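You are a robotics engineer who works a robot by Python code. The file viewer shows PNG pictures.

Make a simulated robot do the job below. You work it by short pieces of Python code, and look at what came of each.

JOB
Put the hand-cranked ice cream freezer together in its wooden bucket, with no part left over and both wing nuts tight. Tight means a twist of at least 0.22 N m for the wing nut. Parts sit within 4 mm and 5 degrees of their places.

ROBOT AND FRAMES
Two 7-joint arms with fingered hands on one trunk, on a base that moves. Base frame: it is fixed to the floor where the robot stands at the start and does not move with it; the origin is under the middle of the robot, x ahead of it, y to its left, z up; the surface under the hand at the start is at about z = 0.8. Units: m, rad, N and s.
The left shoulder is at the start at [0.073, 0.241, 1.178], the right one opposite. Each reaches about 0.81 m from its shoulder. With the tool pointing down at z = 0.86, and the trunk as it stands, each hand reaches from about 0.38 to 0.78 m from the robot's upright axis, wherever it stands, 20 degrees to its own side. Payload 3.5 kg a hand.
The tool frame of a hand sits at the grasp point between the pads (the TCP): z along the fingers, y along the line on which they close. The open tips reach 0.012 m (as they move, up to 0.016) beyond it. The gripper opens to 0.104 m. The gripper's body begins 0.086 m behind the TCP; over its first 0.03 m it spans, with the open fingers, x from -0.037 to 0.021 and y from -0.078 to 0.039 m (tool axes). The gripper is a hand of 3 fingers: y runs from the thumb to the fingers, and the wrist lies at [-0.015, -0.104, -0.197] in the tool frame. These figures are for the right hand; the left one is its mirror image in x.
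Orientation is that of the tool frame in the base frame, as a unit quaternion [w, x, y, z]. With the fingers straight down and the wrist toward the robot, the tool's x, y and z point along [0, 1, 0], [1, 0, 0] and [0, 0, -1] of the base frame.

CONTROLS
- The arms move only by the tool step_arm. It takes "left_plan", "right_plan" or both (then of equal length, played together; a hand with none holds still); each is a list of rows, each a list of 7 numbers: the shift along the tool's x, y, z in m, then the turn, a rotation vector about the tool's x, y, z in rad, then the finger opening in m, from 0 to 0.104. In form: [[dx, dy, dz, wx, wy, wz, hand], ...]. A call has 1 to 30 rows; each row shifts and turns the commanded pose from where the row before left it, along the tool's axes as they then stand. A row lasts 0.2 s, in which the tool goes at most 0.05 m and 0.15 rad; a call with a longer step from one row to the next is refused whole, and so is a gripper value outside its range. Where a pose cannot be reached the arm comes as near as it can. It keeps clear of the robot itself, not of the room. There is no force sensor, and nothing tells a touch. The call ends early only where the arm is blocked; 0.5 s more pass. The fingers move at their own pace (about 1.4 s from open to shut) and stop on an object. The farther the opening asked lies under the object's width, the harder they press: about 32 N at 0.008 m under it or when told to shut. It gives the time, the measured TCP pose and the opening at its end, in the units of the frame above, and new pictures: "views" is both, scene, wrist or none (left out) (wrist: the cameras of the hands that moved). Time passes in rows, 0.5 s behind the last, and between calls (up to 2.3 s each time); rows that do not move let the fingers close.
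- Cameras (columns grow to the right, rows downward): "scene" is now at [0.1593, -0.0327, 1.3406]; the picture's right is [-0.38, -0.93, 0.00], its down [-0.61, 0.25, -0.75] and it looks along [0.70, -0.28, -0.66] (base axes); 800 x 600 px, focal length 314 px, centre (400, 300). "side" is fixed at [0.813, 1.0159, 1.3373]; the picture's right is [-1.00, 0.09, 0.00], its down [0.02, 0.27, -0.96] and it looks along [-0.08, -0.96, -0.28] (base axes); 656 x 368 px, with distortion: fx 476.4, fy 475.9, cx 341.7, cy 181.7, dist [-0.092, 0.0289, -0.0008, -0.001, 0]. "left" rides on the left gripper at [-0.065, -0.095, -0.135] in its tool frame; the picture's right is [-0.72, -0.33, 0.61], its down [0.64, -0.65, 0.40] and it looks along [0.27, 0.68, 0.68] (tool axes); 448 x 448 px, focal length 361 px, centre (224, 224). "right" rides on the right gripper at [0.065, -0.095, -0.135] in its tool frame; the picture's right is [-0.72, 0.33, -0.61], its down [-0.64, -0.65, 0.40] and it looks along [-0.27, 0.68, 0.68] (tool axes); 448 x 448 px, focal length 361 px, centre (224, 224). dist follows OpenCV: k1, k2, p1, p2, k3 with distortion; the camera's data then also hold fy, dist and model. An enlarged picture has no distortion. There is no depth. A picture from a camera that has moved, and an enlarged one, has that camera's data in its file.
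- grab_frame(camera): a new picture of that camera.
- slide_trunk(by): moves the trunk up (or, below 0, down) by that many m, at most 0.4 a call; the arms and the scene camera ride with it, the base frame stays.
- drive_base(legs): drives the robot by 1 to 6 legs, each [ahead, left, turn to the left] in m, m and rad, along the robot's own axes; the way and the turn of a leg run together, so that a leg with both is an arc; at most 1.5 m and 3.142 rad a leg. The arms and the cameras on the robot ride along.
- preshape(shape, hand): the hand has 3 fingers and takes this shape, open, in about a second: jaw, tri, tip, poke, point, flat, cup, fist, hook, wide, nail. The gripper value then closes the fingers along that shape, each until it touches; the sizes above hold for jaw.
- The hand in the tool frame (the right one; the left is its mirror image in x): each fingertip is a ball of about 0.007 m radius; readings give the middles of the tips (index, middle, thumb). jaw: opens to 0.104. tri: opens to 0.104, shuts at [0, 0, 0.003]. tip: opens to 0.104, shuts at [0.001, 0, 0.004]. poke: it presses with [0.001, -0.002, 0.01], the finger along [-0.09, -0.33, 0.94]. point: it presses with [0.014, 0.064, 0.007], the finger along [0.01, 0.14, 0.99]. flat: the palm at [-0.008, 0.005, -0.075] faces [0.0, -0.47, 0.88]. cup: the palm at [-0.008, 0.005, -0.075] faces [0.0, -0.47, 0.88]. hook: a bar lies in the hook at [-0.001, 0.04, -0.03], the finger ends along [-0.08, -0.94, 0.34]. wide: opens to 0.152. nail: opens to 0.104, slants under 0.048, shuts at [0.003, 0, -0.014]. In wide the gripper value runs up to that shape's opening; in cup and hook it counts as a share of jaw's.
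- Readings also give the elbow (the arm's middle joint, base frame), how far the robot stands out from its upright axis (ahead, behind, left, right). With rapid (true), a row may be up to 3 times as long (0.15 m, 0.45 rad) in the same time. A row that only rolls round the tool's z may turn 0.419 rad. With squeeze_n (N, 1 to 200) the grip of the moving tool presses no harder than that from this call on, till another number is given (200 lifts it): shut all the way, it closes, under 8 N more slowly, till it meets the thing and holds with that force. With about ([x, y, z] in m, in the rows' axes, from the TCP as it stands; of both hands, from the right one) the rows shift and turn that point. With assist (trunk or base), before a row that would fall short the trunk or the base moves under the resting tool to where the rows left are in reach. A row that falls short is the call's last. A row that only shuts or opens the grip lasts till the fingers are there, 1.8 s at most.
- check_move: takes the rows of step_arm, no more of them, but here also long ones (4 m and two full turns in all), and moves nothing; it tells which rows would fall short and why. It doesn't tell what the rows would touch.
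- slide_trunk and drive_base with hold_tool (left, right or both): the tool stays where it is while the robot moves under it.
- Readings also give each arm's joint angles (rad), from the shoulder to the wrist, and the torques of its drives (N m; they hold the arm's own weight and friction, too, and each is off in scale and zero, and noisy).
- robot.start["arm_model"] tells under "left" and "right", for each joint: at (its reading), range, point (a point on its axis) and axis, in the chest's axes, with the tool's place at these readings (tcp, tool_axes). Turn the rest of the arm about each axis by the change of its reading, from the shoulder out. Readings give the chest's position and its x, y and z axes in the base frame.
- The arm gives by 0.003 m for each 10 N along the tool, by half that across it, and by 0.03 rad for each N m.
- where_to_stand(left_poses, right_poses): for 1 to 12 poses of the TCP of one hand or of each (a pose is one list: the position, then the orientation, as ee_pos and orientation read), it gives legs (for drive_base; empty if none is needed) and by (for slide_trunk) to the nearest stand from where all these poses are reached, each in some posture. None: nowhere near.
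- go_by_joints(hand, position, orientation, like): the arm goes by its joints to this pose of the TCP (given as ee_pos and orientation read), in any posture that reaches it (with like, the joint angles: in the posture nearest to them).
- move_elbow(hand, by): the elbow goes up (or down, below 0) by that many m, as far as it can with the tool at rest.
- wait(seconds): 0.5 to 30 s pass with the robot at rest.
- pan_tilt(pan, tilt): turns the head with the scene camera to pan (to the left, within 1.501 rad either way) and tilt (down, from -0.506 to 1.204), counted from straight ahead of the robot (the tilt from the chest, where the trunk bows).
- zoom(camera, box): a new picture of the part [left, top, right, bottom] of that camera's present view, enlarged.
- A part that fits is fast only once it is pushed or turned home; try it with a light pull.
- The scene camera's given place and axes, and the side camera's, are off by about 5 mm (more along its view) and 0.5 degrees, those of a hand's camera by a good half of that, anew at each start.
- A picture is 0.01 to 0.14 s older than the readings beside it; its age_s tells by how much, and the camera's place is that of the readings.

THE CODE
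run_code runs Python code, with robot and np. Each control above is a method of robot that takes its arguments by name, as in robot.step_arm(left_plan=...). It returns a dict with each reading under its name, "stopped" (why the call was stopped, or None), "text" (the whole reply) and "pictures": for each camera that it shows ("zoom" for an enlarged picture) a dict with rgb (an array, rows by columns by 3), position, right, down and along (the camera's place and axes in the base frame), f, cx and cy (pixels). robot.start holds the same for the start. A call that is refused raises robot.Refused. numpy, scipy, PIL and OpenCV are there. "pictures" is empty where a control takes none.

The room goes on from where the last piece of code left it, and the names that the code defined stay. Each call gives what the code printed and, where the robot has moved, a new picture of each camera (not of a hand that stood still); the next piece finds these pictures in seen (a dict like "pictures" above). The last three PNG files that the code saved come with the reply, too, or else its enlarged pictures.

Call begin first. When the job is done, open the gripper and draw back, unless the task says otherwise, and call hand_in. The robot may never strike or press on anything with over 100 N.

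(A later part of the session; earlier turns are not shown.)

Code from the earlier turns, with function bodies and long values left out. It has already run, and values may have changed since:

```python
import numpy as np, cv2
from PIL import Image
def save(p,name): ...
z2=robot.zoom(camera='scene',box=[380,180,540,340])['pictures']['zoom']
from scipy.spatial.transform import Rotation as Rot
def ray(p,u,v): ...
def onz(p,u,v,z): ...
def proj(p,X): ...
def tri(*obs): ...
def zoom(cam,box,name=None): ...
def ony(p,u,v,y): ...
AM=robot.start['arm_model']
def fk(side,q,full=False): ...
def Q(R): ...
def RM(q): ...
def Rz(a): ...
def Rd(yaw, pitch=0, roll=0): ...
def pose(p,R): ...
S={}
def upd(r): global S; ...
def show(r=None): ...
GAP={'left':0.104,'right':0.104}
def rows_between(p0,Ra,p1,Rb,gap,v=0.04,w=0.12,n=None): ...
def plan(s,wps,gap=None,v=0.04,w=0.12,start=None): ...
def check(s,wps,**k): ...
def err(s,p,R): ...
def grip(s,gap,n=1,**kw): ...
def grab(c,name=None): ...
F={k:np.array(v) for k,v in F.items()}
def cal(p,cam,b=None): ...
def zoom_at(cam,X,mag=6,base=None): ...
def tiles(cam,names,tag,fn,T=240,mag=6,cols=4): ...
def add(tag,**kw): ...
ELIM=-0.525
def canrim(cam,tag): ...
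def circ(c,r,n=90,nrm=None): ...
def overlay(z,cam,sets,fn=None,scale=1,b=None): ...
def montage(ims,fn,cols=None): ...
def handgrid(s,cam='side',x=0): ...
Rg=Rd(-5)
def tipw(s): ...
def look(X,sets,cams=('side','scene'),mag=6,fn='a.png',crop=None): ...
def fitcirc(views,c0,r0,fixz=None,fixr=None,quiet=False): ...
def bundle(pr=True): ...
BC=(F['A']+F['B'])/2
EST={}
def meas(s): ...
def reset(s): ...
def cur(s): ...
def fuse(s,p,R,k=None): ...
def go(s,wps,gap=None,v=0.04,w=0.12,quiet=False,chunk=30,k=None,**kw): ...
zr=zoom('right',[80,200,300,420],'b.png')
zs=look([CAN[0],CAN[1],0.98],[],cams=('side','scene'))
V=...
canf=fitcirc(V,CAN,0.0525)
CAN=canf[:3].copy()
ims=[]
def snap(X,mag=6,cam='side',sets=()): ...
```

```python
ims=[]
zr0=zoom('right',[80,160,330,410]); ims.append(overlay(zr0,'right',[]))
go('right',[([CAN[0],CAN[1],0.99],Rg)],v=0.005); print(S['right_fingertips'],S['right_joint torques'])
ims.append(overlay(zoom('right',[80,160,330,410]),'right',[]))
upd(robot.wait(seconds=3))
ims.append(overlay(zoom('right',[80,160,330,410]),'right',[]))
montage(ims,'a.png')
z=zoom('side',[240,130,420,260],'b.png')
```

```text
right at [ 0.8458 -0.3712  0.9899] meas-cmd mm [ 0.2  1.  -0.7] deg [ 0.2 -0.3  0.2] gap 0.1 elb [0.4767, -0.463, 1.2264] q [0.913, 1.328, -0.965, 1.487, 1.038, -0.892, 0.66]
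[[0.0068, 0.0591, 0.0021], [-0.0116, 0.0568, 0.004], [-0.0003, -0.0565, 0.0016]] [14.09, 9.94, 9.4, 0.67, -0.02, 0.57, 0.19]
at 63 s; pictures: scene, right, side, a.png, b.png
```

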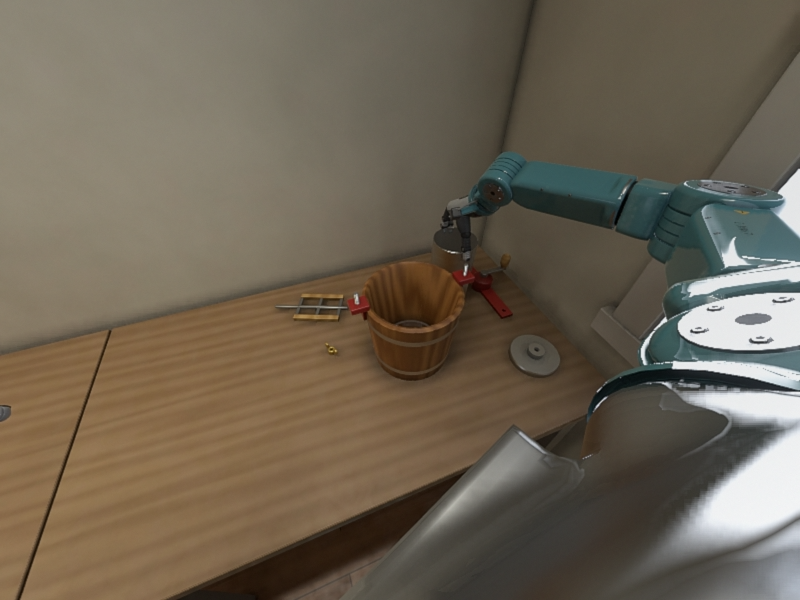

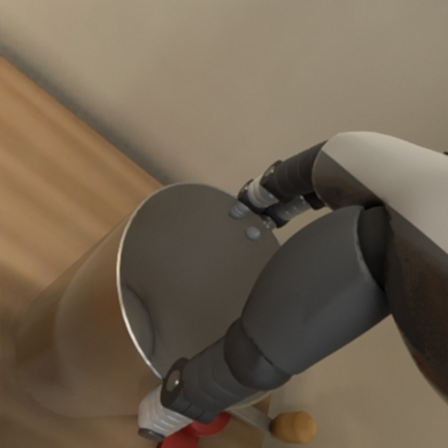

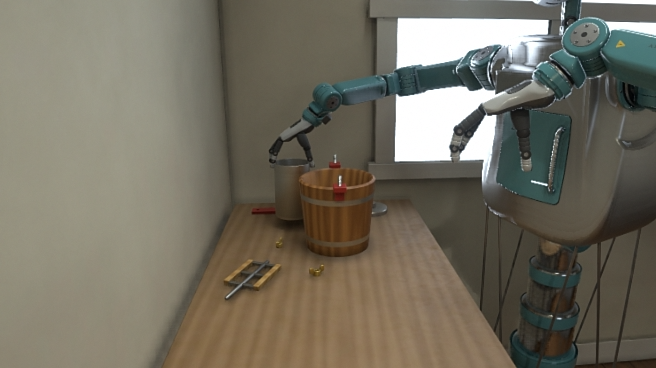

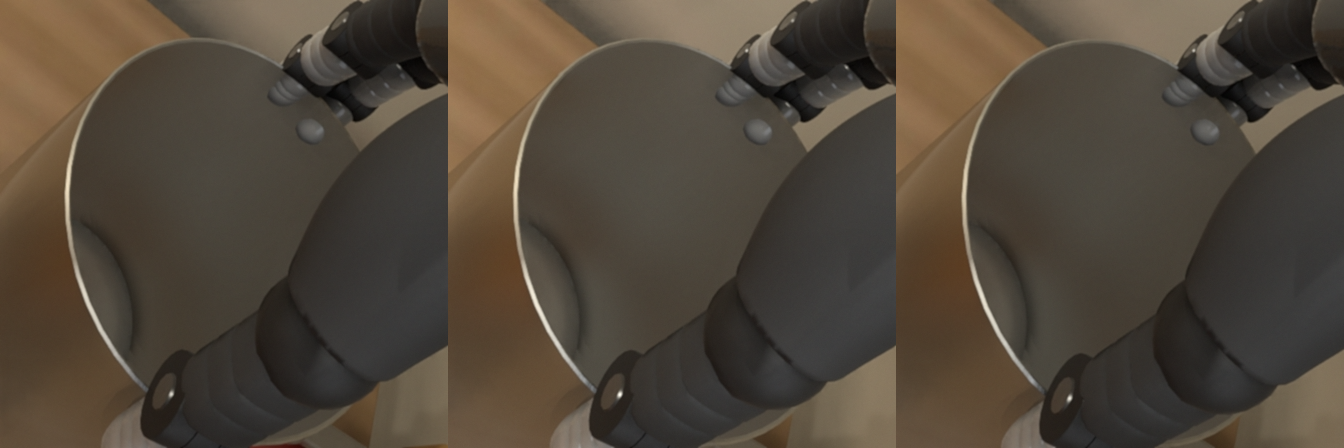

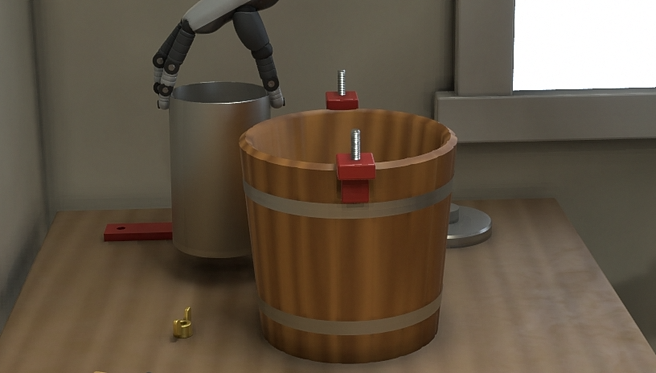

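```python
go('right',[([CAN[0],CAN[1],1.195],Rg),([BC[0],BC[1],1.195],Rg),([BC[0],BC[1],1.17],Rg)],v=0.025)
p,R=cur('right'); top=np.array([p[0],p[1],p[2]+0.008]); bot=top-[0,0,0.163]
zsd=zoom_at('side',p-[0,0,0.08],mag=3); zsc=zoom_at('scene',p-[0,0,0.08],mag=3)
overlay(zsd,'side',[circ(top,0.0525),circ(bot,0.0525)],'a.png',scale=2); overlay(zsc,'scene',[circ(top,0.0525),circ(bot,0.0525)],'b.png')
overlay(zoom('right',[80,160,330,410]),'right',[],'c.png')
```

```text
right at [ 0.7238 -0.2081  1.1699] meas-cmd mm [ 0.5 -1.1 -0.5] deg [-0.2 -0.1  0.4] gap 0.1056 elb [0.5077, -0.4452, 1.259] q [1.297, 1.243, -0.84, 2.189, 1.082, -1.738, 1.138]
at 68 s; pictures: scene, right, side, a.png, b.png, c.png
```

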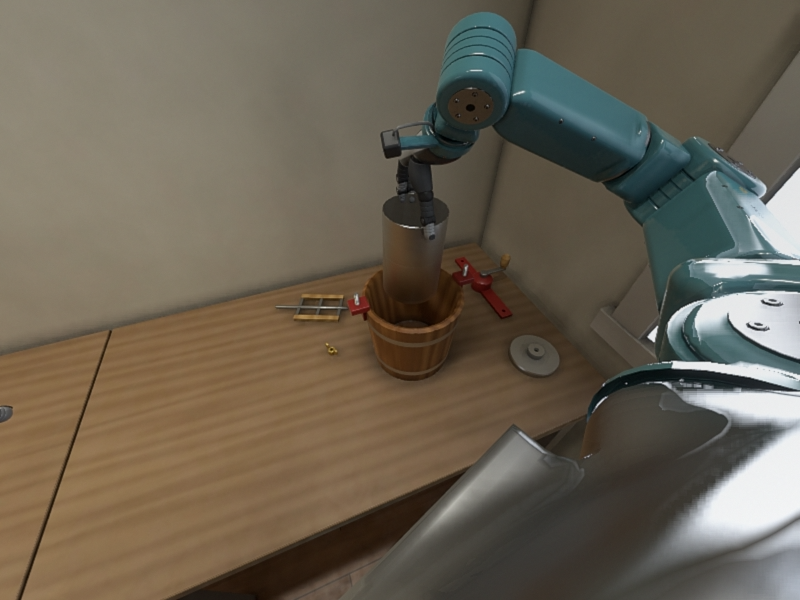

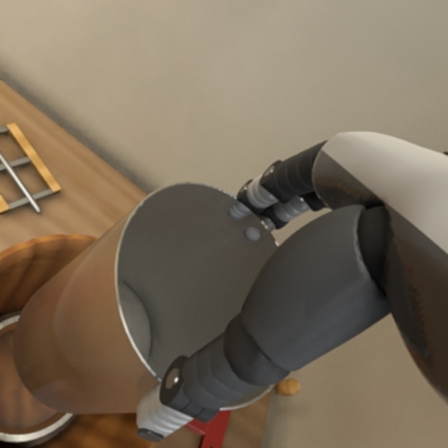

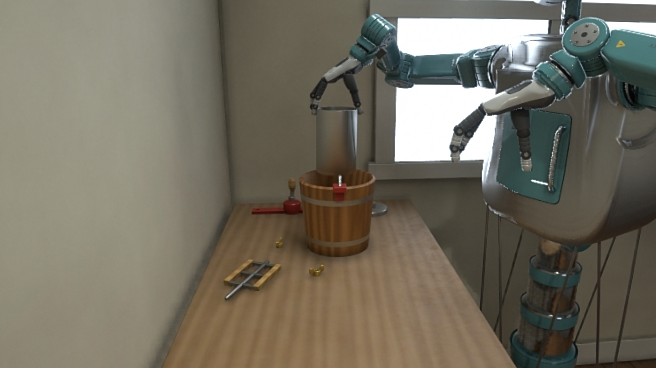

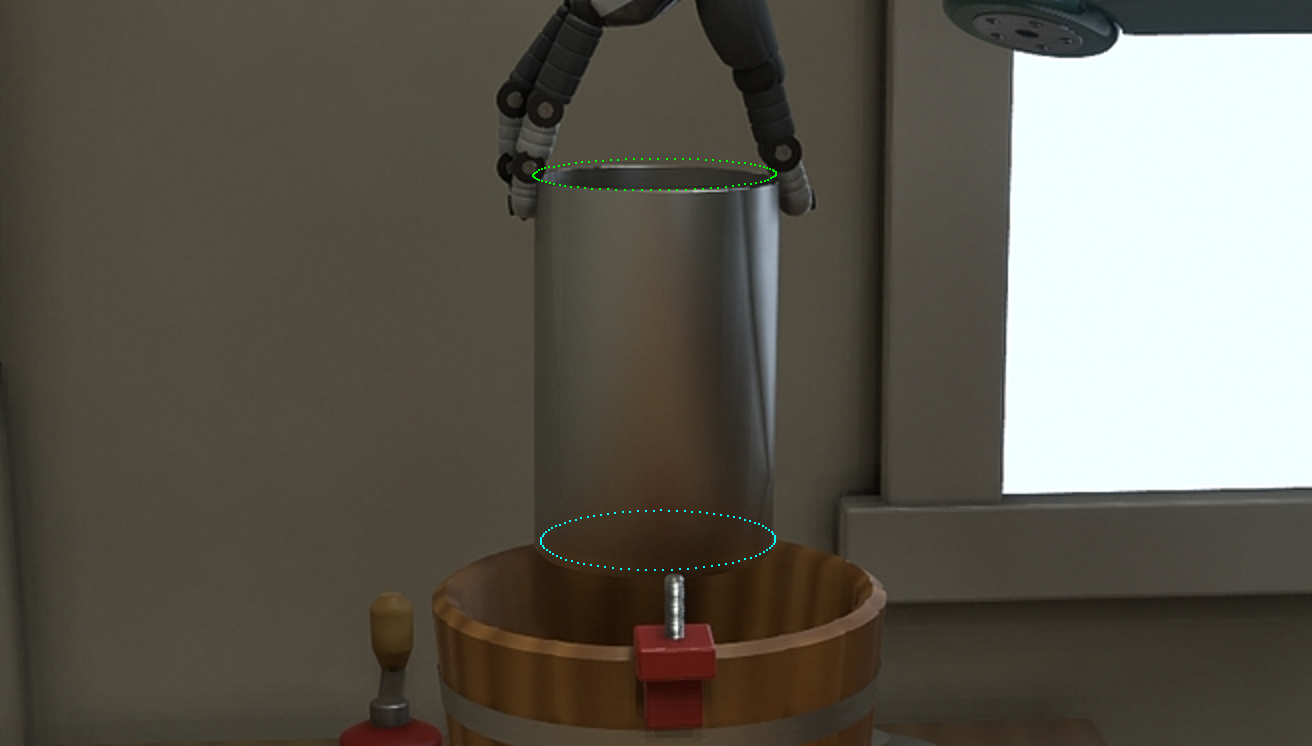

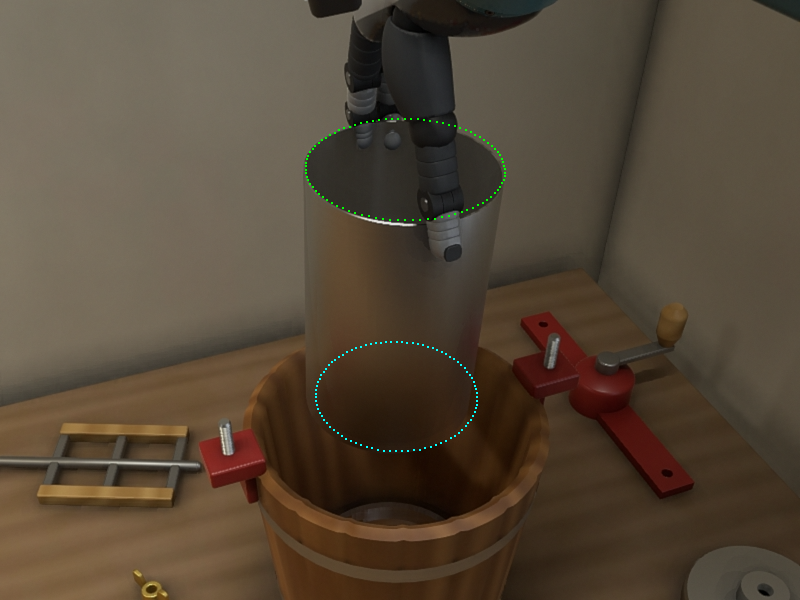

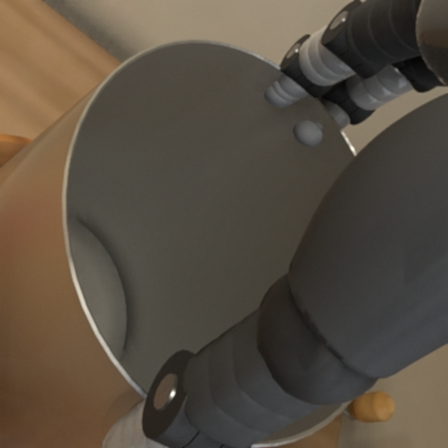

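```python
Rg2=Rot.from_rotvec([-np.radians(1.5),0,0]).as_matrix()@Rg
go('right',[([BC[0]-0.0005,BC[1]-0.0005,1.05],Rg2)],v=0.02)
p,R=cur('right'); top=np.array([BC[0],BC[1],p[2]+0.006]); bot=top-[0,0,0.163]
zsc=zoom_at('scene',p-[0,0,0.08],mag=4); overlay(zsc,'scene',[circ(top,0.0525),circ(bot,0.0525)],'a.png')
go('right',[([BC[0]-0.0005,BC[1]-0.0005,0.995],Rg2)],v=0.01); print(S['right_joint torques'])
go('right',[([BC[0]-0.0005,BC[1]-0.0005,0.978],Rg2)],v=0.004,k=0); print(S['right_joint torques'])
zr=zoom('right',[0,160,288,448],'b.png')
```

```text
right at [ 0.7225 -0.2086  1.0502] meas-cmd mm [-3.2 -0.9  1. ] deg [0.1 0.1 0.2] gap 0.1056 elb [0.4862, -0.4582, 1.2257] q [1.005, 1.295, -0.974, 2.239, 0.805, -1.482, 1.271]
right at [ 0.7233 -0.2086  0.9949] meas-cmd mm [ 0.6 -1.1 -0.6] deg [0.1 0.1 0.2] gap 0.1056 elb [0.4856, -0.4559, 1.2151] q [0.96, 1.281, -1.108, 2.189, 0.672, -1.358, 1.337]
[12.64, 6.56, 8.28, 1.89, -0.43, 0.22, 0.23]
right at [ 0.7232 -0.2084  0.978 ] meas-cmd mm [0.9 0.2 1.3] deg [-0.1  0.2 -0.1] gap 0.1055 elb [0.4869, -0.4551, 1.2088] q [0.929, 1.264, -1.124, 2.168, 0.627, -1.339, 1.36]
[12.36, 5.56, 7.98, 1.0, -0.59, 0.31, 0.18]
at 72 s; pictures: scene, right, side, a.png, b.png
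```

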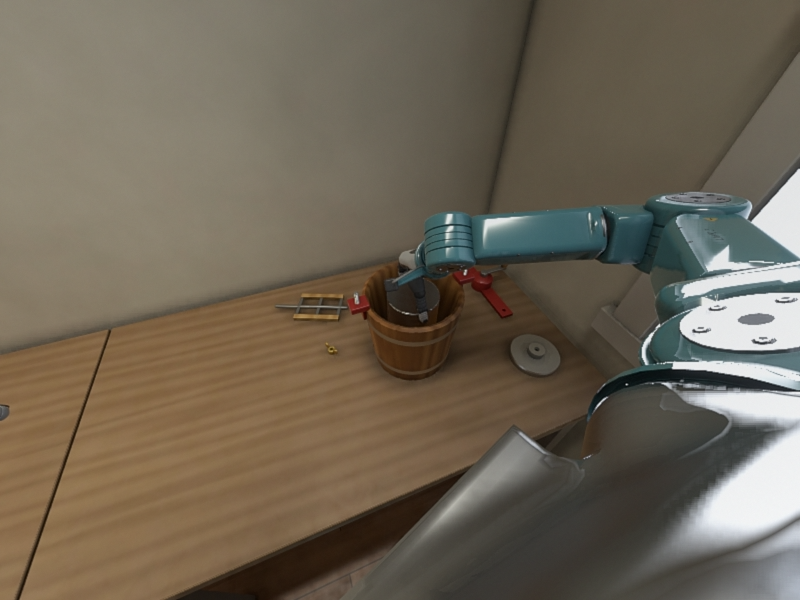

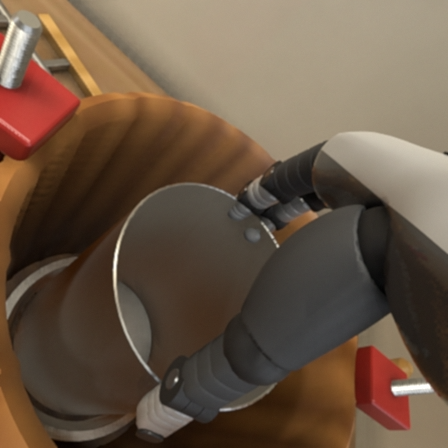

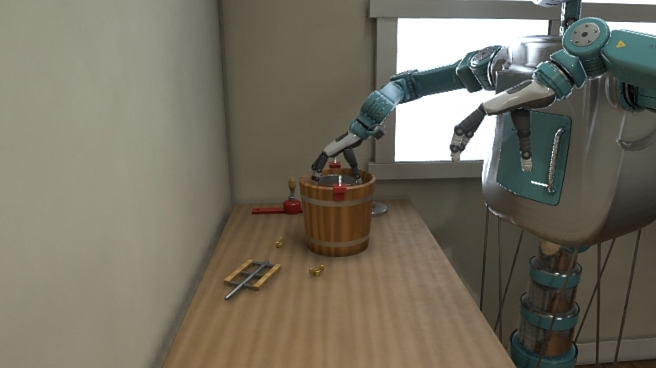

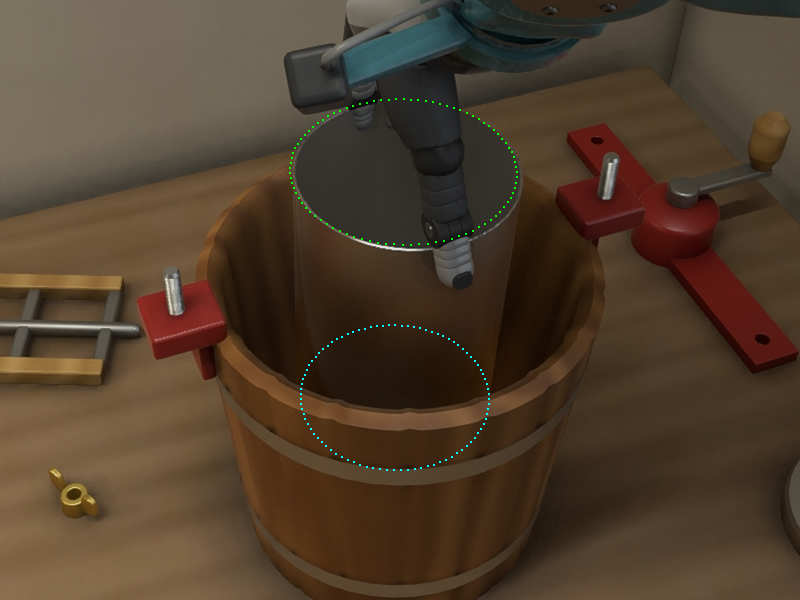

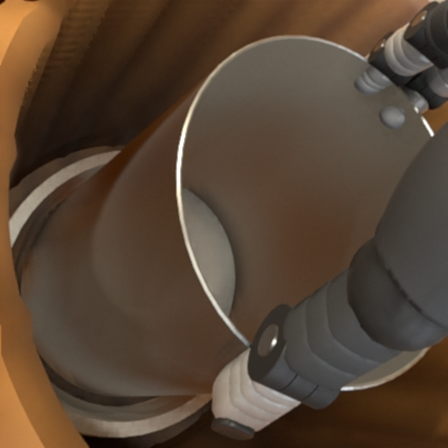

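```python
def jac(s):
    T,Rt,pts,axs=fk(s,S[s+'_joint angles'],True); C=np.array(S['chest axes']).T
    Jv=np.cross(axs,T-pts)@C.T; Jw=axs@C.T
    return Jv,Jw
def tq(s): return np.array(S[s+'_joint torques'])
WT=np.array([0.5,0.5,0.5,0.5,0.15,0.15,0.08])
def force(s,t0):
    # force of the world on the hand, relative to torques t0
    Jv,Jw=jac(s); return -np.linalg.lstsq(Jv/WT[:,None],(tq(s)-t0)/WT,rcond=None)[0]
t0=tq('right')
for z in (0.975,0.972,0.969,0.966):
    go('right',[([BC[0]-0.0005,BC[1]-0.0005,z],Rg2)],v=0.003,k=0,quiet=True)
    f=force('right',t0); print(z,S['right_ee_pos'],f,tq('right'))
    if f[2]>7: break
zr=zoom('right',[0,160,288,448],'b.png')
```

```text
0.975 [0.7242, -0.2071, 0.9755] [ 0.7336  0.4649 -0.4661] [11.73  6.5   8.22  1.27 -0.53  0.3   0.2 ]
0.972 [0.7242, -0.2073, 0.9752] [-1.4253 -0.4697  7.593 ] [ 8.71  4.97  6.1   1.05 -0.29  0.29  0.15]
at 74 s; pictures: scene, right, side, b.png
```

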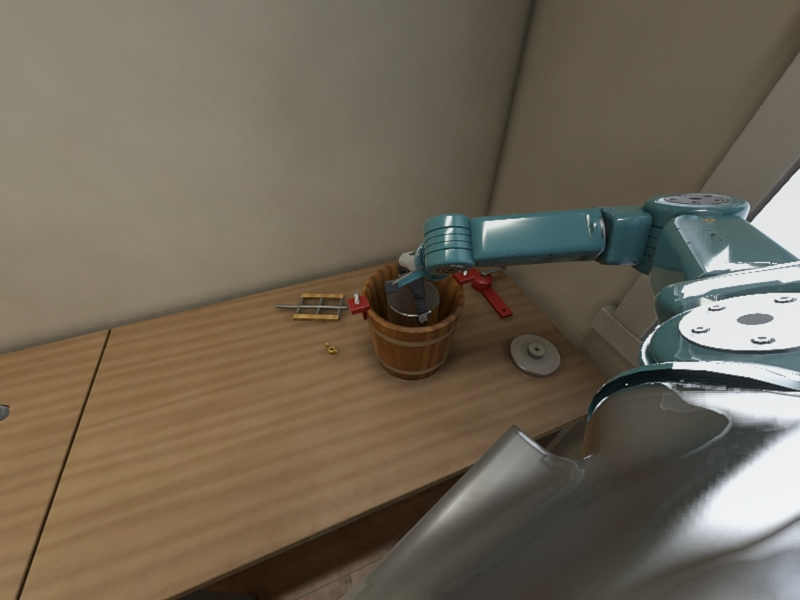

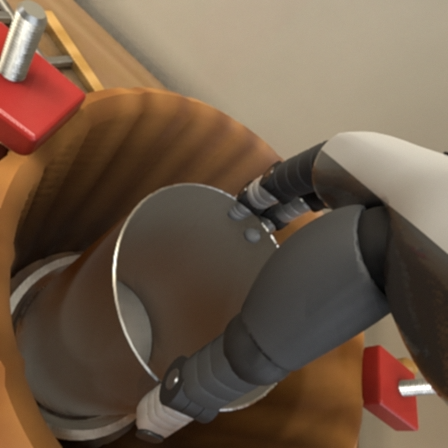

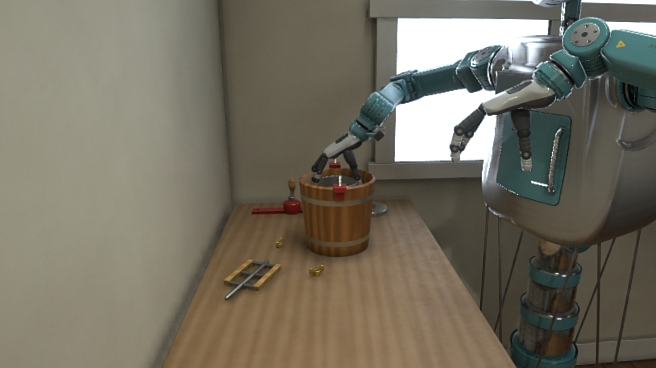

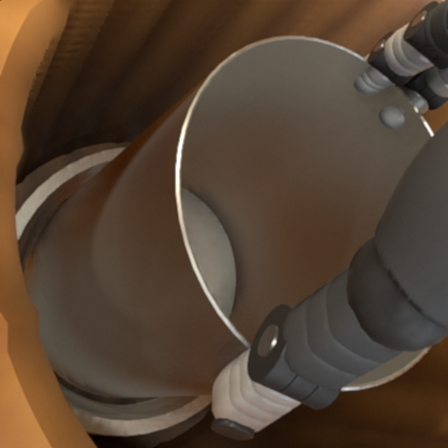

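```python
go('right',[([BC[0]-0.0005,BC[1]-0.0005,0.9735],Rg2)],v=0.003,k=0,quiet=True)
grip('right',0.118,n=2)
go('right',[([BC[0],BC[1],1.02],Rg2)],v=0.012)
go('right',[([BC[0]+0.01,BC[1]-0.03,1.12],Rd(10,-5))],v=0.03)
CT=np.array([BC[0],BC[1],0.9805])
zsd=zoom_at('side',CT,mag=6); zsc=zoom_at('scene',CT,mag=6); zr=zoom('right',[0,200,248,448])
overlay(zsd,'side',[circ(CT,0.0525)],'a.png'); overlay(zsc,'scene',[circ(CT,0.0525)],'b.png'); overlay(zr,'right',[circ(CT,0.0525),circ(CT-[0,0,0.163],0.0525),circ([CT[0],CT[1],0.833],0.066)],'c.png',scale=2)
```

```text
right gap 0.1187 tips [[0.0062, 0.0658, -0.0012], [-0.0104, 0.0661, -0.0002], [0.0013, -0.0666, -0.0027]] pos [0.7238, -0.2088, 0.9741]
right at [ 0.7238 -0.208   1.0201] meas-cmd mm [ 0.8 -0.6  0.7] deg [-0.1  0.1 -0.1] gap 0.1186 elb [0.4899, -0.4542, 1.2217] q [0.995, 1.283, -1.059, 2.213, 0.728, -1.421, 1.314]
right at [ 0.7335 -0.2376  1.12  ] meas-cmd mm [-1.   1.3 -0.2] deg [-0.   0.   0.2] gap 0.1186 elb [0.4709, -0.4704, 1.2588] q [1.178, 1.393, -0.88, 2.073, 1.22, -1.407, 0.771]
at 78 s; pictures: scene, right, side, a.png, b.png, c.png
```

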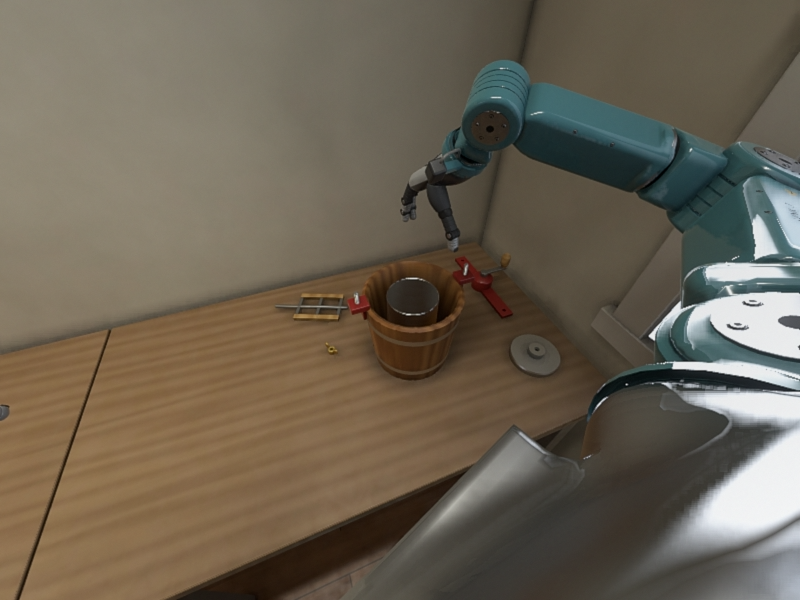

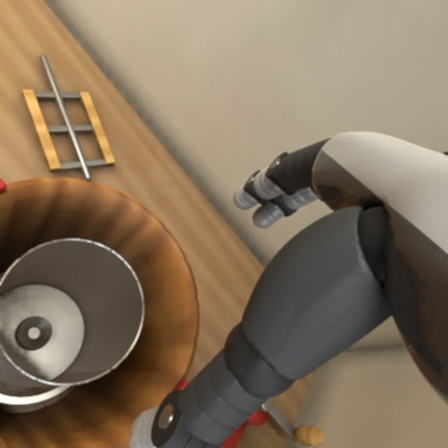

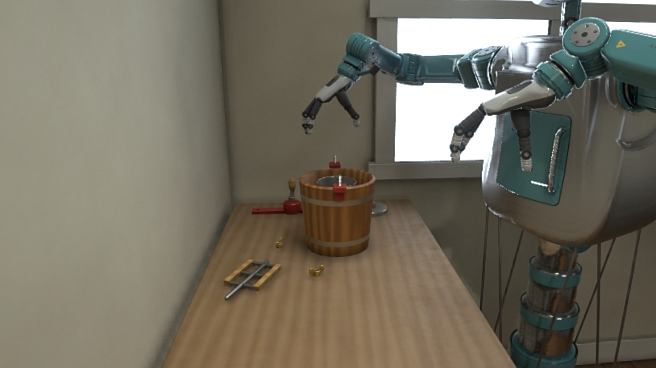

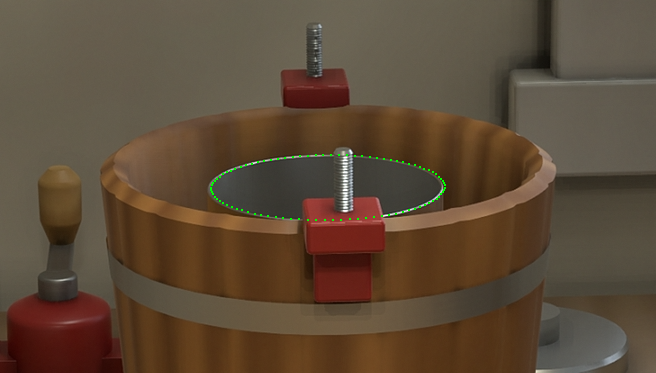

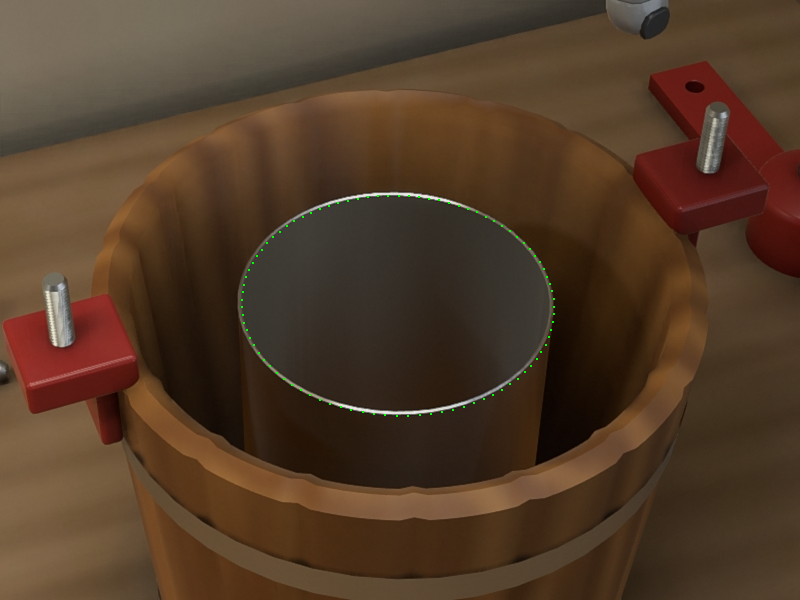

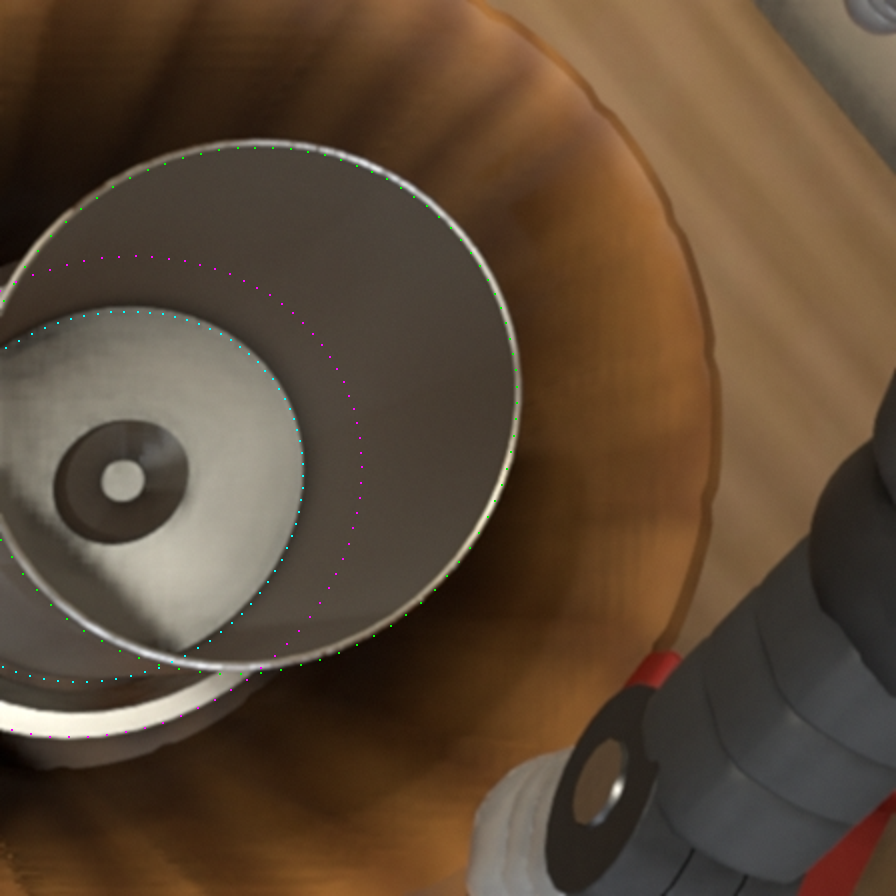

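```python
zd=zoom('right',[0,45,140,185]); zd['cam']='right'
Image.fromarray(zd['rgb'].astype(np.uint8)).resize((896,896),Image.BICUBIC).save('a.png')
zsd=zoom_at('side',(F['D1']+F['D2'])/2,mag=6); save(zsd,'b.png')
zw=zoom('side',[200,160,300,260],'c.png')
```

```text
at 78 s; pictures: a.png, b.png, c.png
```

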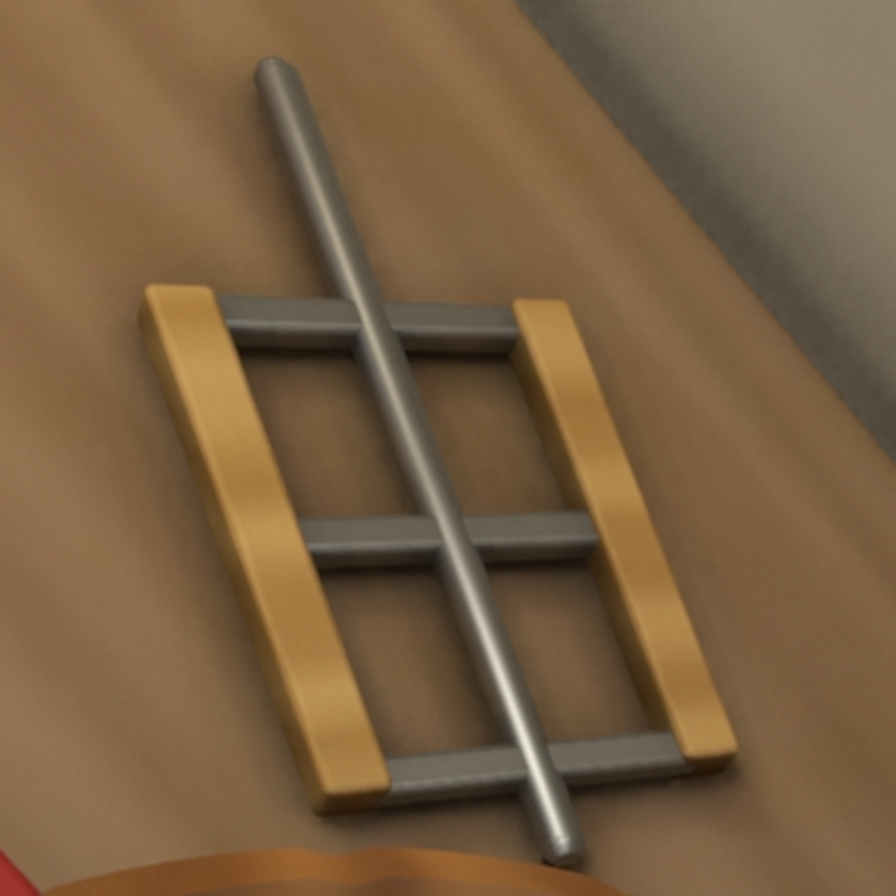

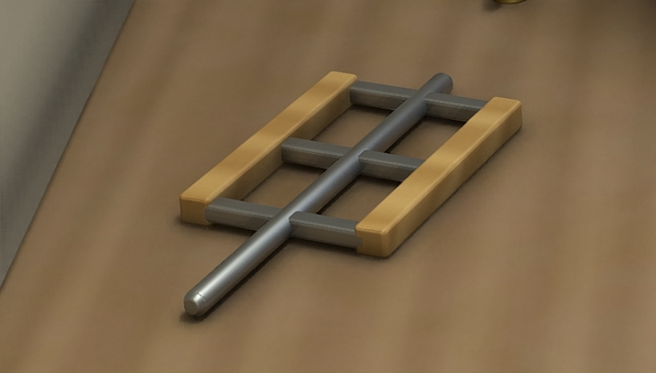

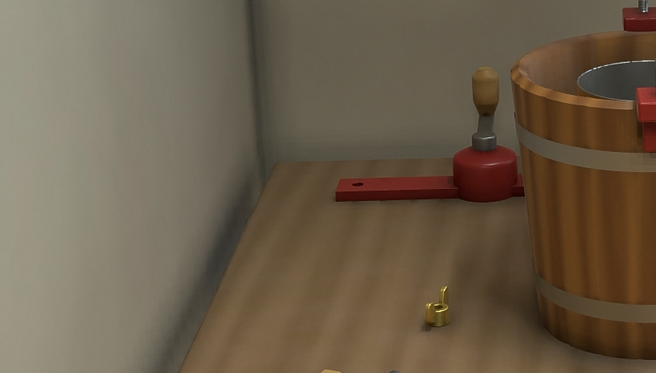

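```python
cr=cal(zd,'right'); cs=cal(zsd,'side')
Pc=[tri((cr,a/2,b/2),(cs,c,d)) for (a,b),(c,d) in [((146,286),(388,235)),((567,300),(179,196)),((737,754),(333,71)),((321,795),(522,101))]]
for p in Pc: print(p)
Pc=np.array([p[0] for p in Pc]); DC=Pc.mean(0)
a=(F['D1']-F['D2']); a[2]=0; a/=np.linalg.norm(a); nn=np.array([a[1],-a[0],0])
print('centre',DC,'a',a,'yaw',np.degrees(np.arctan2(nn[1],nn[0])))
print((Pc-F['D2'])@a,(Pc-F['D2'])@nn)
print('table edge',onz(cs,135,0,0.8),onz(cs,0,290,0.8), 'bottom corner',onz(cs,387,258,0.8))
print('wall corner',tri((cal(zw,'side'),256,60),(cal(z2,'scene'),421,50)))
# own IK to predict reach and elbow
def chest_of(x,y,h,cz):
    # chest pose for base (x,y,h) and chest height cz (from the two readings so far)
    off=0.0552+(cz-1.181)*(0.0265-0.0552)/0.1; bow=0.1487+(cz-1.181)*(0.0755-0.1487)/0.1
    return np.array([x,y,0])+Rz(h)@np.array([off,0,cz]), Rz(h)@Rot.from_rotvec([0,bow,0]).as_matrix()
def ik(s,p,R,ch,q0,iters=60):
    c,C=ch; pt=C.T@(np.array(p)-c); Rt=C.T@R; q=np.array(q0,float); rg=np.array(AM[s]['range'])
    for i in range(iters):
        T,Rq,pts,axs=fk(s,q,True); e=np.r_[pt-T,0.3*Rot.from_matrix(Rt@Rq.T).as_rotvec()]
        if np.linalg.norm(e)<2e-4: break
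        J=np.c_[np.cross(axs,T-pts),0.3*axs].T; act=np.ones(7)
        for _ in range(3):
            Ja=J*act; dq=Ja.T@np.linalg.solve(Ja@Ja.T+4e-4*np.eye(6),e)
            hit=((q<=rg[:,0]+1e-6)&(dq<0))|((q>=rg[:,1]-1e-6)&(dq>0))
            if not hit.any(): break
            act[hit]=0
        dq*=min(1,0.3/max(np.abs(dq).max(),1e-9)); q=np.clip(q+dq,rg[:,0],rg[:,1])
    T,Rq,pts,axs=fk(s,q,True)
    return q,np.linalg.norm(e),C@pts[3]+c
def ikpath(s,wps,ch,q0=None,start=None,pr=True):
    q=np.array(q0 if q0 is not None else S[s+'_joint angles']); c,C=ch
    T,Rq=fk(s,q); p=C@T+c; R=C@Rq; worst=0
    for p1,R1 in wps:
        p1=np.array(p1,float); rv=Rot.from_matrix(R.T@R1).as_rotvec(); n=int(max(2,np.linalg.norm(p1-p)/0.04,np.linalg.norm(rv)/0.15)); em=0; ey=9
        for i in range(1,n+1):
            q,e,el=ik(s,p+(p1-p)*i/n,R@Rot.from_rotvec(rv*i/n).as_matrix(),ch,q); em=max(em,e); ey=min(ey,el[1])
        p,R=p1,R1; worst=max(worst,em)
        if pr: print(s,p1,'err',round(em,4),round(e,4),'q',np.round(q,2),'elb',np.round(el,3),'min y',round(ey,3))
    return q,worst
yawD=np.degrees(np.arctan2(nn[1],nn[0]))
Rp=Rd(yawD); Rup=Rd(yawD,0,90); print(Rup)
for st_ in [(0.2,0.12,0.3,1.2),(0.2,0.05,0.3,1.2),(0.22,0.1,0.15,1.2)]:
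    print(st_); ch=chest_of(*st_)
    ikpath('right',[([DC[0],DC[1],1.05],Rp),([DC[0],DC[1],0.812],Rp),([DC[0],DC[1],0.95],Rp),([0.75,0.12,1.0],Rp),([0.72,0.15,0.98],Rup)],ch)
```

```text
(array([0.923 , 0.0423, 0.8107]), [0.0012, 0.0012])
(array([1.0067, 0.0049, 0.8114]), [0.0004, 0.0004])
(array([ 0.9573, -0.1033,  0.8112]), [0.0002, 0.0002])
(array([ 0.8743, -0.0653,  0.8114]), [0.0006, 0.0006])
centre [ 0.9403 -0.0304  0.8112] a [0.4124 0.911  0.    ] yaw -24.356512004193853
[0.1366 0.1371 0.0181 0.0185] [-0.0453  0.0465  0.046  -0.0452]
table edge [ 1.0608 -0.2137  0.8   ] [1.0665 0.0523 0.8   ] bottom corner [0.923  0.0418 0.8   ]
wall corner (array([ 1.0738, -0.635 ,  0.8928]), [0.0048, 0.0048])
[[ 0.      0.911   0.4124]
 [ 0.     -0.4124  0.911 ]
 [ 1.      0.     -0.    ]]
(0.2, 0.12, 0.3, 1.2)
right [ 0.9403 -0.0304  1.05  ] err 0.0001 0.0 q [ 1.51  0.63 -1.01  1.2   0.65 -1.63  1.07] elb [ 0.629 -0.165  1.162] min y -0.319
right [ 0.9403 -0.0304  0.812 ] err 0.0001 0.0 q [ 1.15  0.53 -1.11  0.94  0.48 -1.15  1.25] elb [ 0.604 -0.143  1.065] min y -0.17
right [ 0.9403 -0.0304  0.95  ] err 0.0001 0.0001 q [ 1.33  0.64 -1.05  1.2   0.59 -1.46  1.16] elb [ 0.618 -0.17   1.116] min y -0.17
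right [0.75 0.12 1.  ] err 0.0001 0.0 q [ 1.51  0.51 -1.33  1.87  0.82 -2.    1.85] elb [ 0.634 -0.126  1.15 ] min y -0.175
right [0.72 0.15 0.98] err 0.0001 0.0 q [ 0.28  0.72 -0.81  2.15 -0.88 -0.77  3.  ] elb [ 0.443 -0.248  0.962] min y -0.267
(0.2, 0.05, 0.3, 1.2)
right [ 0.9403 -0.0304  1.05  ] err 0.0001 0.0 q [ 1.56  0.45 -1.06  1.07  0.61 -1.64  1.13] elb [ 0.638 -0.18   1.169] min y -0.388
right [ 0.9403 -0.0304  0.812 ] err 0.0002 0.0 q [ 1.22  0.34 -1.16  0.78  0.46 -1.16  1.3 ] elb [ 0.612 -0.153  1.069] min y -0.185
right [ 0.9403 -0.0304  0.95  ] err 0.0001 0.0001 q [ 1.38  0.46 -1.1   1.07  0.55 -1.49  1.22] elb [ 0.63  -0.185  1.121] min y -0.185
right [0.75 0.12 1.  ] err 0.0002 0.0002 q [ 1.53  0.28 -1.35  1.64  0.79 -2.    1.86] elb [ 0.635 -0.127  1.152] min y -0.187
right [0.72 0.15 0.98] err 0.0001 0.0 q [ 0.53  0.58 -1.08  2.03 -0.87 -0.95  3.  ] elb [ 0.491 -0.261  0.957] min y -0.269
(0.22, 0.1, 0.15, 1.2)
right [ 0.9403 -0.0304  1.05  ] err 0.0001 0.0 q [ 1.57  0.35 -1.08  1.04  0.63 -1.59  1.07] elb [ 0.624 -0.164  1.172] min y -0.383
right [ 0.9403 -0.0304  0.812 ] err 0.0002 0.0 q [ 1.23  0.24 -1.19  0.73  0.47 -1.11  1.22] elb [ 0.6   -0.133  1.071] min y -0.168
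right [ 0.9403 -0.0304  0.95  ] err 0.0002 0.0001 q [ 1.4   0.36 -1.12  1.04  0.56 -1.44  1.16] elb [ 0.615 -0.168  1.122] min y -0.168
right [0.75 0.12 1.  ] err 0.0001 0.0001 q [ 1.5   0.23 -1.33  1.7   0.75 -2.    1.79] elb [ 0.623 -0.124  1.142] min y -0.174
right [0.72 0.15 0.98] err 0.0001 0.0001 q [ 0.55  0.59 -1.12  2.06 -0.85 -0.84  3.  ] elb [ 0.463 -0.254  0.959] min y -0.265
at 78 s; pictures: none, as the robot has not moved
```

```python
def Rside(hd,up=True):
    # tool z horizontal along heading hd (deg), tool x up (or down)
    z=np.array([np.cos(np.radians(hd)),np.sin(np.radians(hd)),0]); x=np.array([0,0,1.0 if up else -1.0]); return np.array([x,np.cross(z,x),z]).T
for st_ in [(0.23,0.04,-0.3,1.18)]:
    print(st_); ch=chest_of(*st_)
    q,_=ikpath('left',[([0.8,0.1,1.1],Rp),([DC[0],DC[1],0.9],Rp),([DC[0],DC[1],0.81],Rp),([DC[0],DC[1],0.9],Rp),([0.82,0.15,0.98],Rp),([0.78,0.12,0.98],Rside(20))],ch)
    ikpath('right',[([0.70,-0.16,1.15],Rd(10)),([0.78,0.12,1.15],Rd(30,10))],ch)
    ch=chest_of(0.23,0.04,0,1.18)
    ikpath('left',[([0.78,0.12,0.98],Rside(20))],ch,q0=q)
    ikpath('right',[([0.70,-0.16,1.15],Rd(10)),([0.78,0.12,1.15],Rd(30,0)),([0.78,0.12,1.09],Rd(30,0)),([0.724,-0.208,1.22],Rd(30,0)),([0.724,-0.208,1.01],Rd(30,0))],ch)
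go('right',[([0.73,-0.15,1.25],Rd(25,5)),([0.72,0.05,1.26],Rd(42,10))],chunk=30)
upd(robot.preshape(shape='jaw',hand='right')); GAP['right']=0.104
show()
```

```text
(0.23, 0.04, -0.3, 1.18)
left [0.8 0.1 1.1] err 0.0001 0.0001 q [ 1.74  0.93 -1.18  1.97  1.24 -1.53  0.86] elb [0.632 0.404 1.192] min y 0.404
left [ 0.9403 -0.0304  0.9   ] err 0.0002 0.0 q [ 1.47  0.35 -1.37  1.03  0.95 -1.    0.65] elb [0.669 0.238 1.111] min y 0.238
left [ 0.9403 -0.0304  0.81  ] err 0.0002 0.0 q [ 1.34  0.27 -1.41  0.83  0.89 -0.81  0.62] elb [0.655 0.215 1.071] min y 0.215
left [ 0.9403 -0.0304  0.9   ] err 0.0001 0.0001 q [ 1.47  0.35 -1.37  1.03  0.94 -1.    0.65] elb [0.669 0.238 1.111] min y 0.23
left [0.82 0.15 0.98] err 0.0001 0.0001 q [ 1.49  1.12 -1.29  2.01  1.06 -1.21  0.8 ] elb [0.596 0.45  1.149] min y 0.291
left [0.78 0.12 0.98] err 0.0 0.0 q [ 1.38  0.91 -2.    2.35 -0.66 -1.6   0.31] elb [0.62  0.404 1.098] min y 0.404
right [ 0.7  -0.16  1.15] err 0.0 0.0 q [ 1.7   0.4  -0.96  1.8   1.18 -1.73  0.76] elb [ 0.477 -0.388  1.188] min y -0.513
right [0.78 0.12 1.15] err 0.0002 0.0002 q [ 1.8  -0.33 -1.1   1.09  1.   -1.3   0.55] elb [ 0.53  -0.177  1.213] min y -0.363
left [0.78 0.12 0.98] err 0.0 0.0 q [ 1.43  0.55 -1.93  2.1  -0.55 -1.39  0.3 ] elb [0.562 0.414 1.089] min y 0.414
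right [ 0.7  -0.16  1.15] err 0.0001 0.0 q [ 1.64  0.81 -0.82  2.1   1.29 -1.86  0.91] elb [ 0.529 -0.405  1.179] min y -0.488
right [0.78 0.12 1.15] err 0.0001 0.0001 q [ 1.8  -0.   -1.07  1.29  1.08 -1.58  0.67] elb [ 0.605 -0.174  1.215] min y -0.376
right [0.78 0.12 1.09] err 0.0 0.0 q [ 1.68  0.04 -1.14  1.4   1.   -1.51  0.72] elb [ 0.608 -0.187  1.178] min y -0.187
right [ 0.724 -0.208  1.22 ] err 0.0001 0.0001 q [ 1.75  0.84 -0.73  1.74  1.5  -1.81  0.33] elb [ 0.521 -0.411  1.205] min y -0.411
right [ 0.724 -0.208  1.01 ] err 0.0 0.0 q [ 1.18  1.08 -0.8   2.07  1.26 -1.32  0.35] elb [ 0.453 -0.457  1.111] min y -0.457
right at [0.72   0.0499 1.2596] meas-cmd mm [-0.2 -0.5 -1.9] deg [-0.2 -0.1 -0.1] gap 0.1186 elb [0.6055, -0.2831, 1.2779] q [1.571, 0.607, -0.934, 1.888, 1.112, -1.557, 0.691]
left [0.5084 0.2862 1.153 ] [0.054 0.773 0.63  0.046] gap 0.104 q [ 1.532  1.199 -1.192  2.512  1.183 -1.223  0.866] elb [0.2142, 0.5422, 1.2742]
right [0.7195 0.0498 1.258 ] [0.037 0.406 0.91  0.078] gap 0.1015 q [ 1.571  0.607 -0.934  1.89   1.112 -1.557  0.693] elb [0.6072, -0.2816, 1.2775]
base [0.1958, -0.0013, 0.302] out [0.589, 0.24, 0.575, 0.467] chest [0.2209, 0.0084, 1.281] [0.9516, 0.298, -0.075] t 81.2
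at 81 s; pictures: scene, right, side
```

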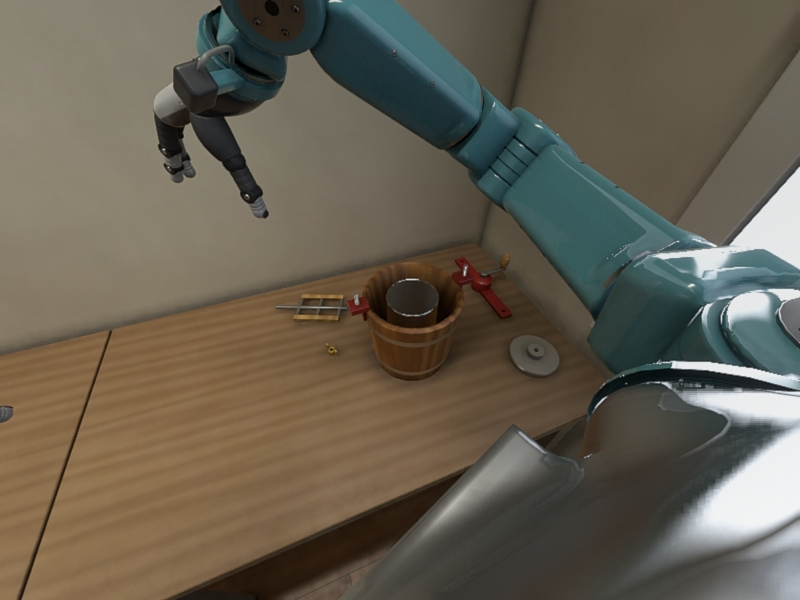

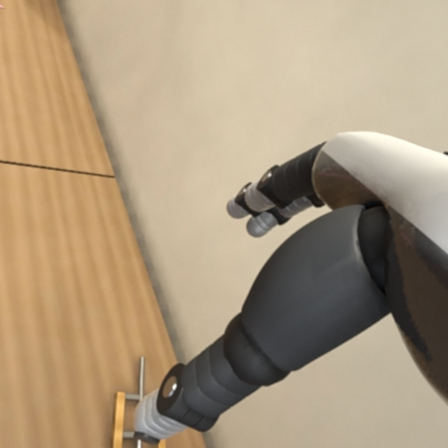

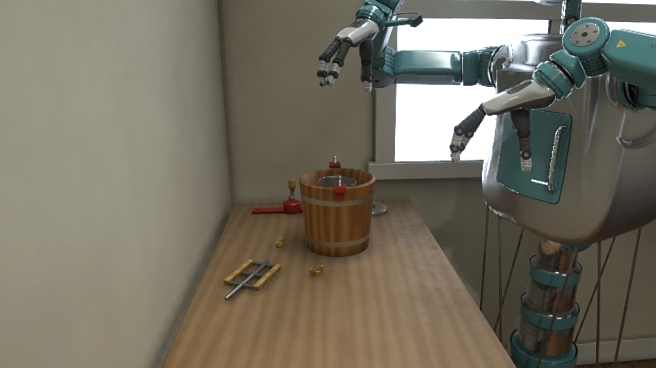

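```python
def drive_to(x,y,h,**kw):
    x0,y0,h0=S['robot x, y, heading']; d=Rz(-h0)@np.array([x-x0,y-y0,0]); legs=[]
    if np.linalg.norm(d)>0.003: legs.append([float(d[0]),float(d[1]),0.0])
    if abs(h-h0)>0.005: legs.append([0.0,0.0,float(h-h0)])
    t0=S['t']; r=upd(robot.drive_base(legs=legs,**kw)); reset('left'); reset('right'); print('drive took',round(S['t']-t0,1)); return r
def trunk(by,**kw):
    upd(robot.slide_trunk(by=by,**kw)); reset('left'); reset('right')
drive_to(0.205,0.04,-0.3); show()
trunk(-0.09); show()
upd(robot.pan_tilt(pan=0.15,tilt=0.65))
zoom('side',[400,160,656,368],'a.png')
```

```text
drive took 2.4
left [0.6239 0.0998 1.154 ] [0.065 0.924 0.375 0.029] gap 0.104 q [ 1.532  1.199 -1.192  2.512  1.183 -1.225  0.864] elb [0.5281, 0.4817, 1.2775]
right [ 0.6659 -0.2127  1.2567] [0.06  0.656 0.75  0.065] gap 0.0967 q [ 1.571  0.607 -0.932  1.888  1.112 -1.555  0.693] elb [0.3876, -0.4277, 1.2805]
base [0.2041, 0.0412, -0.294] out [0.589, 0.24, 0.575, 0.468] chest [0.2306, 0.034, 1.2818] [0.9542, -0.2895, -0.075] t 83.6
left [0.6376 0.0973 1.0445] [0.046 0.926 0.375 0.004] gap 0.104 q [ 1.169  1.098 -0.778  2.506  1.166 -1.4    0.782] elb [0.5564, 0.457, 1.1269]
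right [ 0.6653 -0.2122  1.1697] [0.059 0.656 0.75  0.064] gap 0.0967 q [ 1.496  0.522 -0.726  1.977  1.023 -1.745  0.672] elb [0.4194, -0.4151, 1.1558]
base [0.204, 0.0412, -0.294] out [0.589, 0.24, 0.569, 0.448] chest [0.2527, 0.0269, 1.192] [0.9478, -0.2874, -0.1379] t 85.4
at 87 s; pictures: scene, right, left, side, a.png
```

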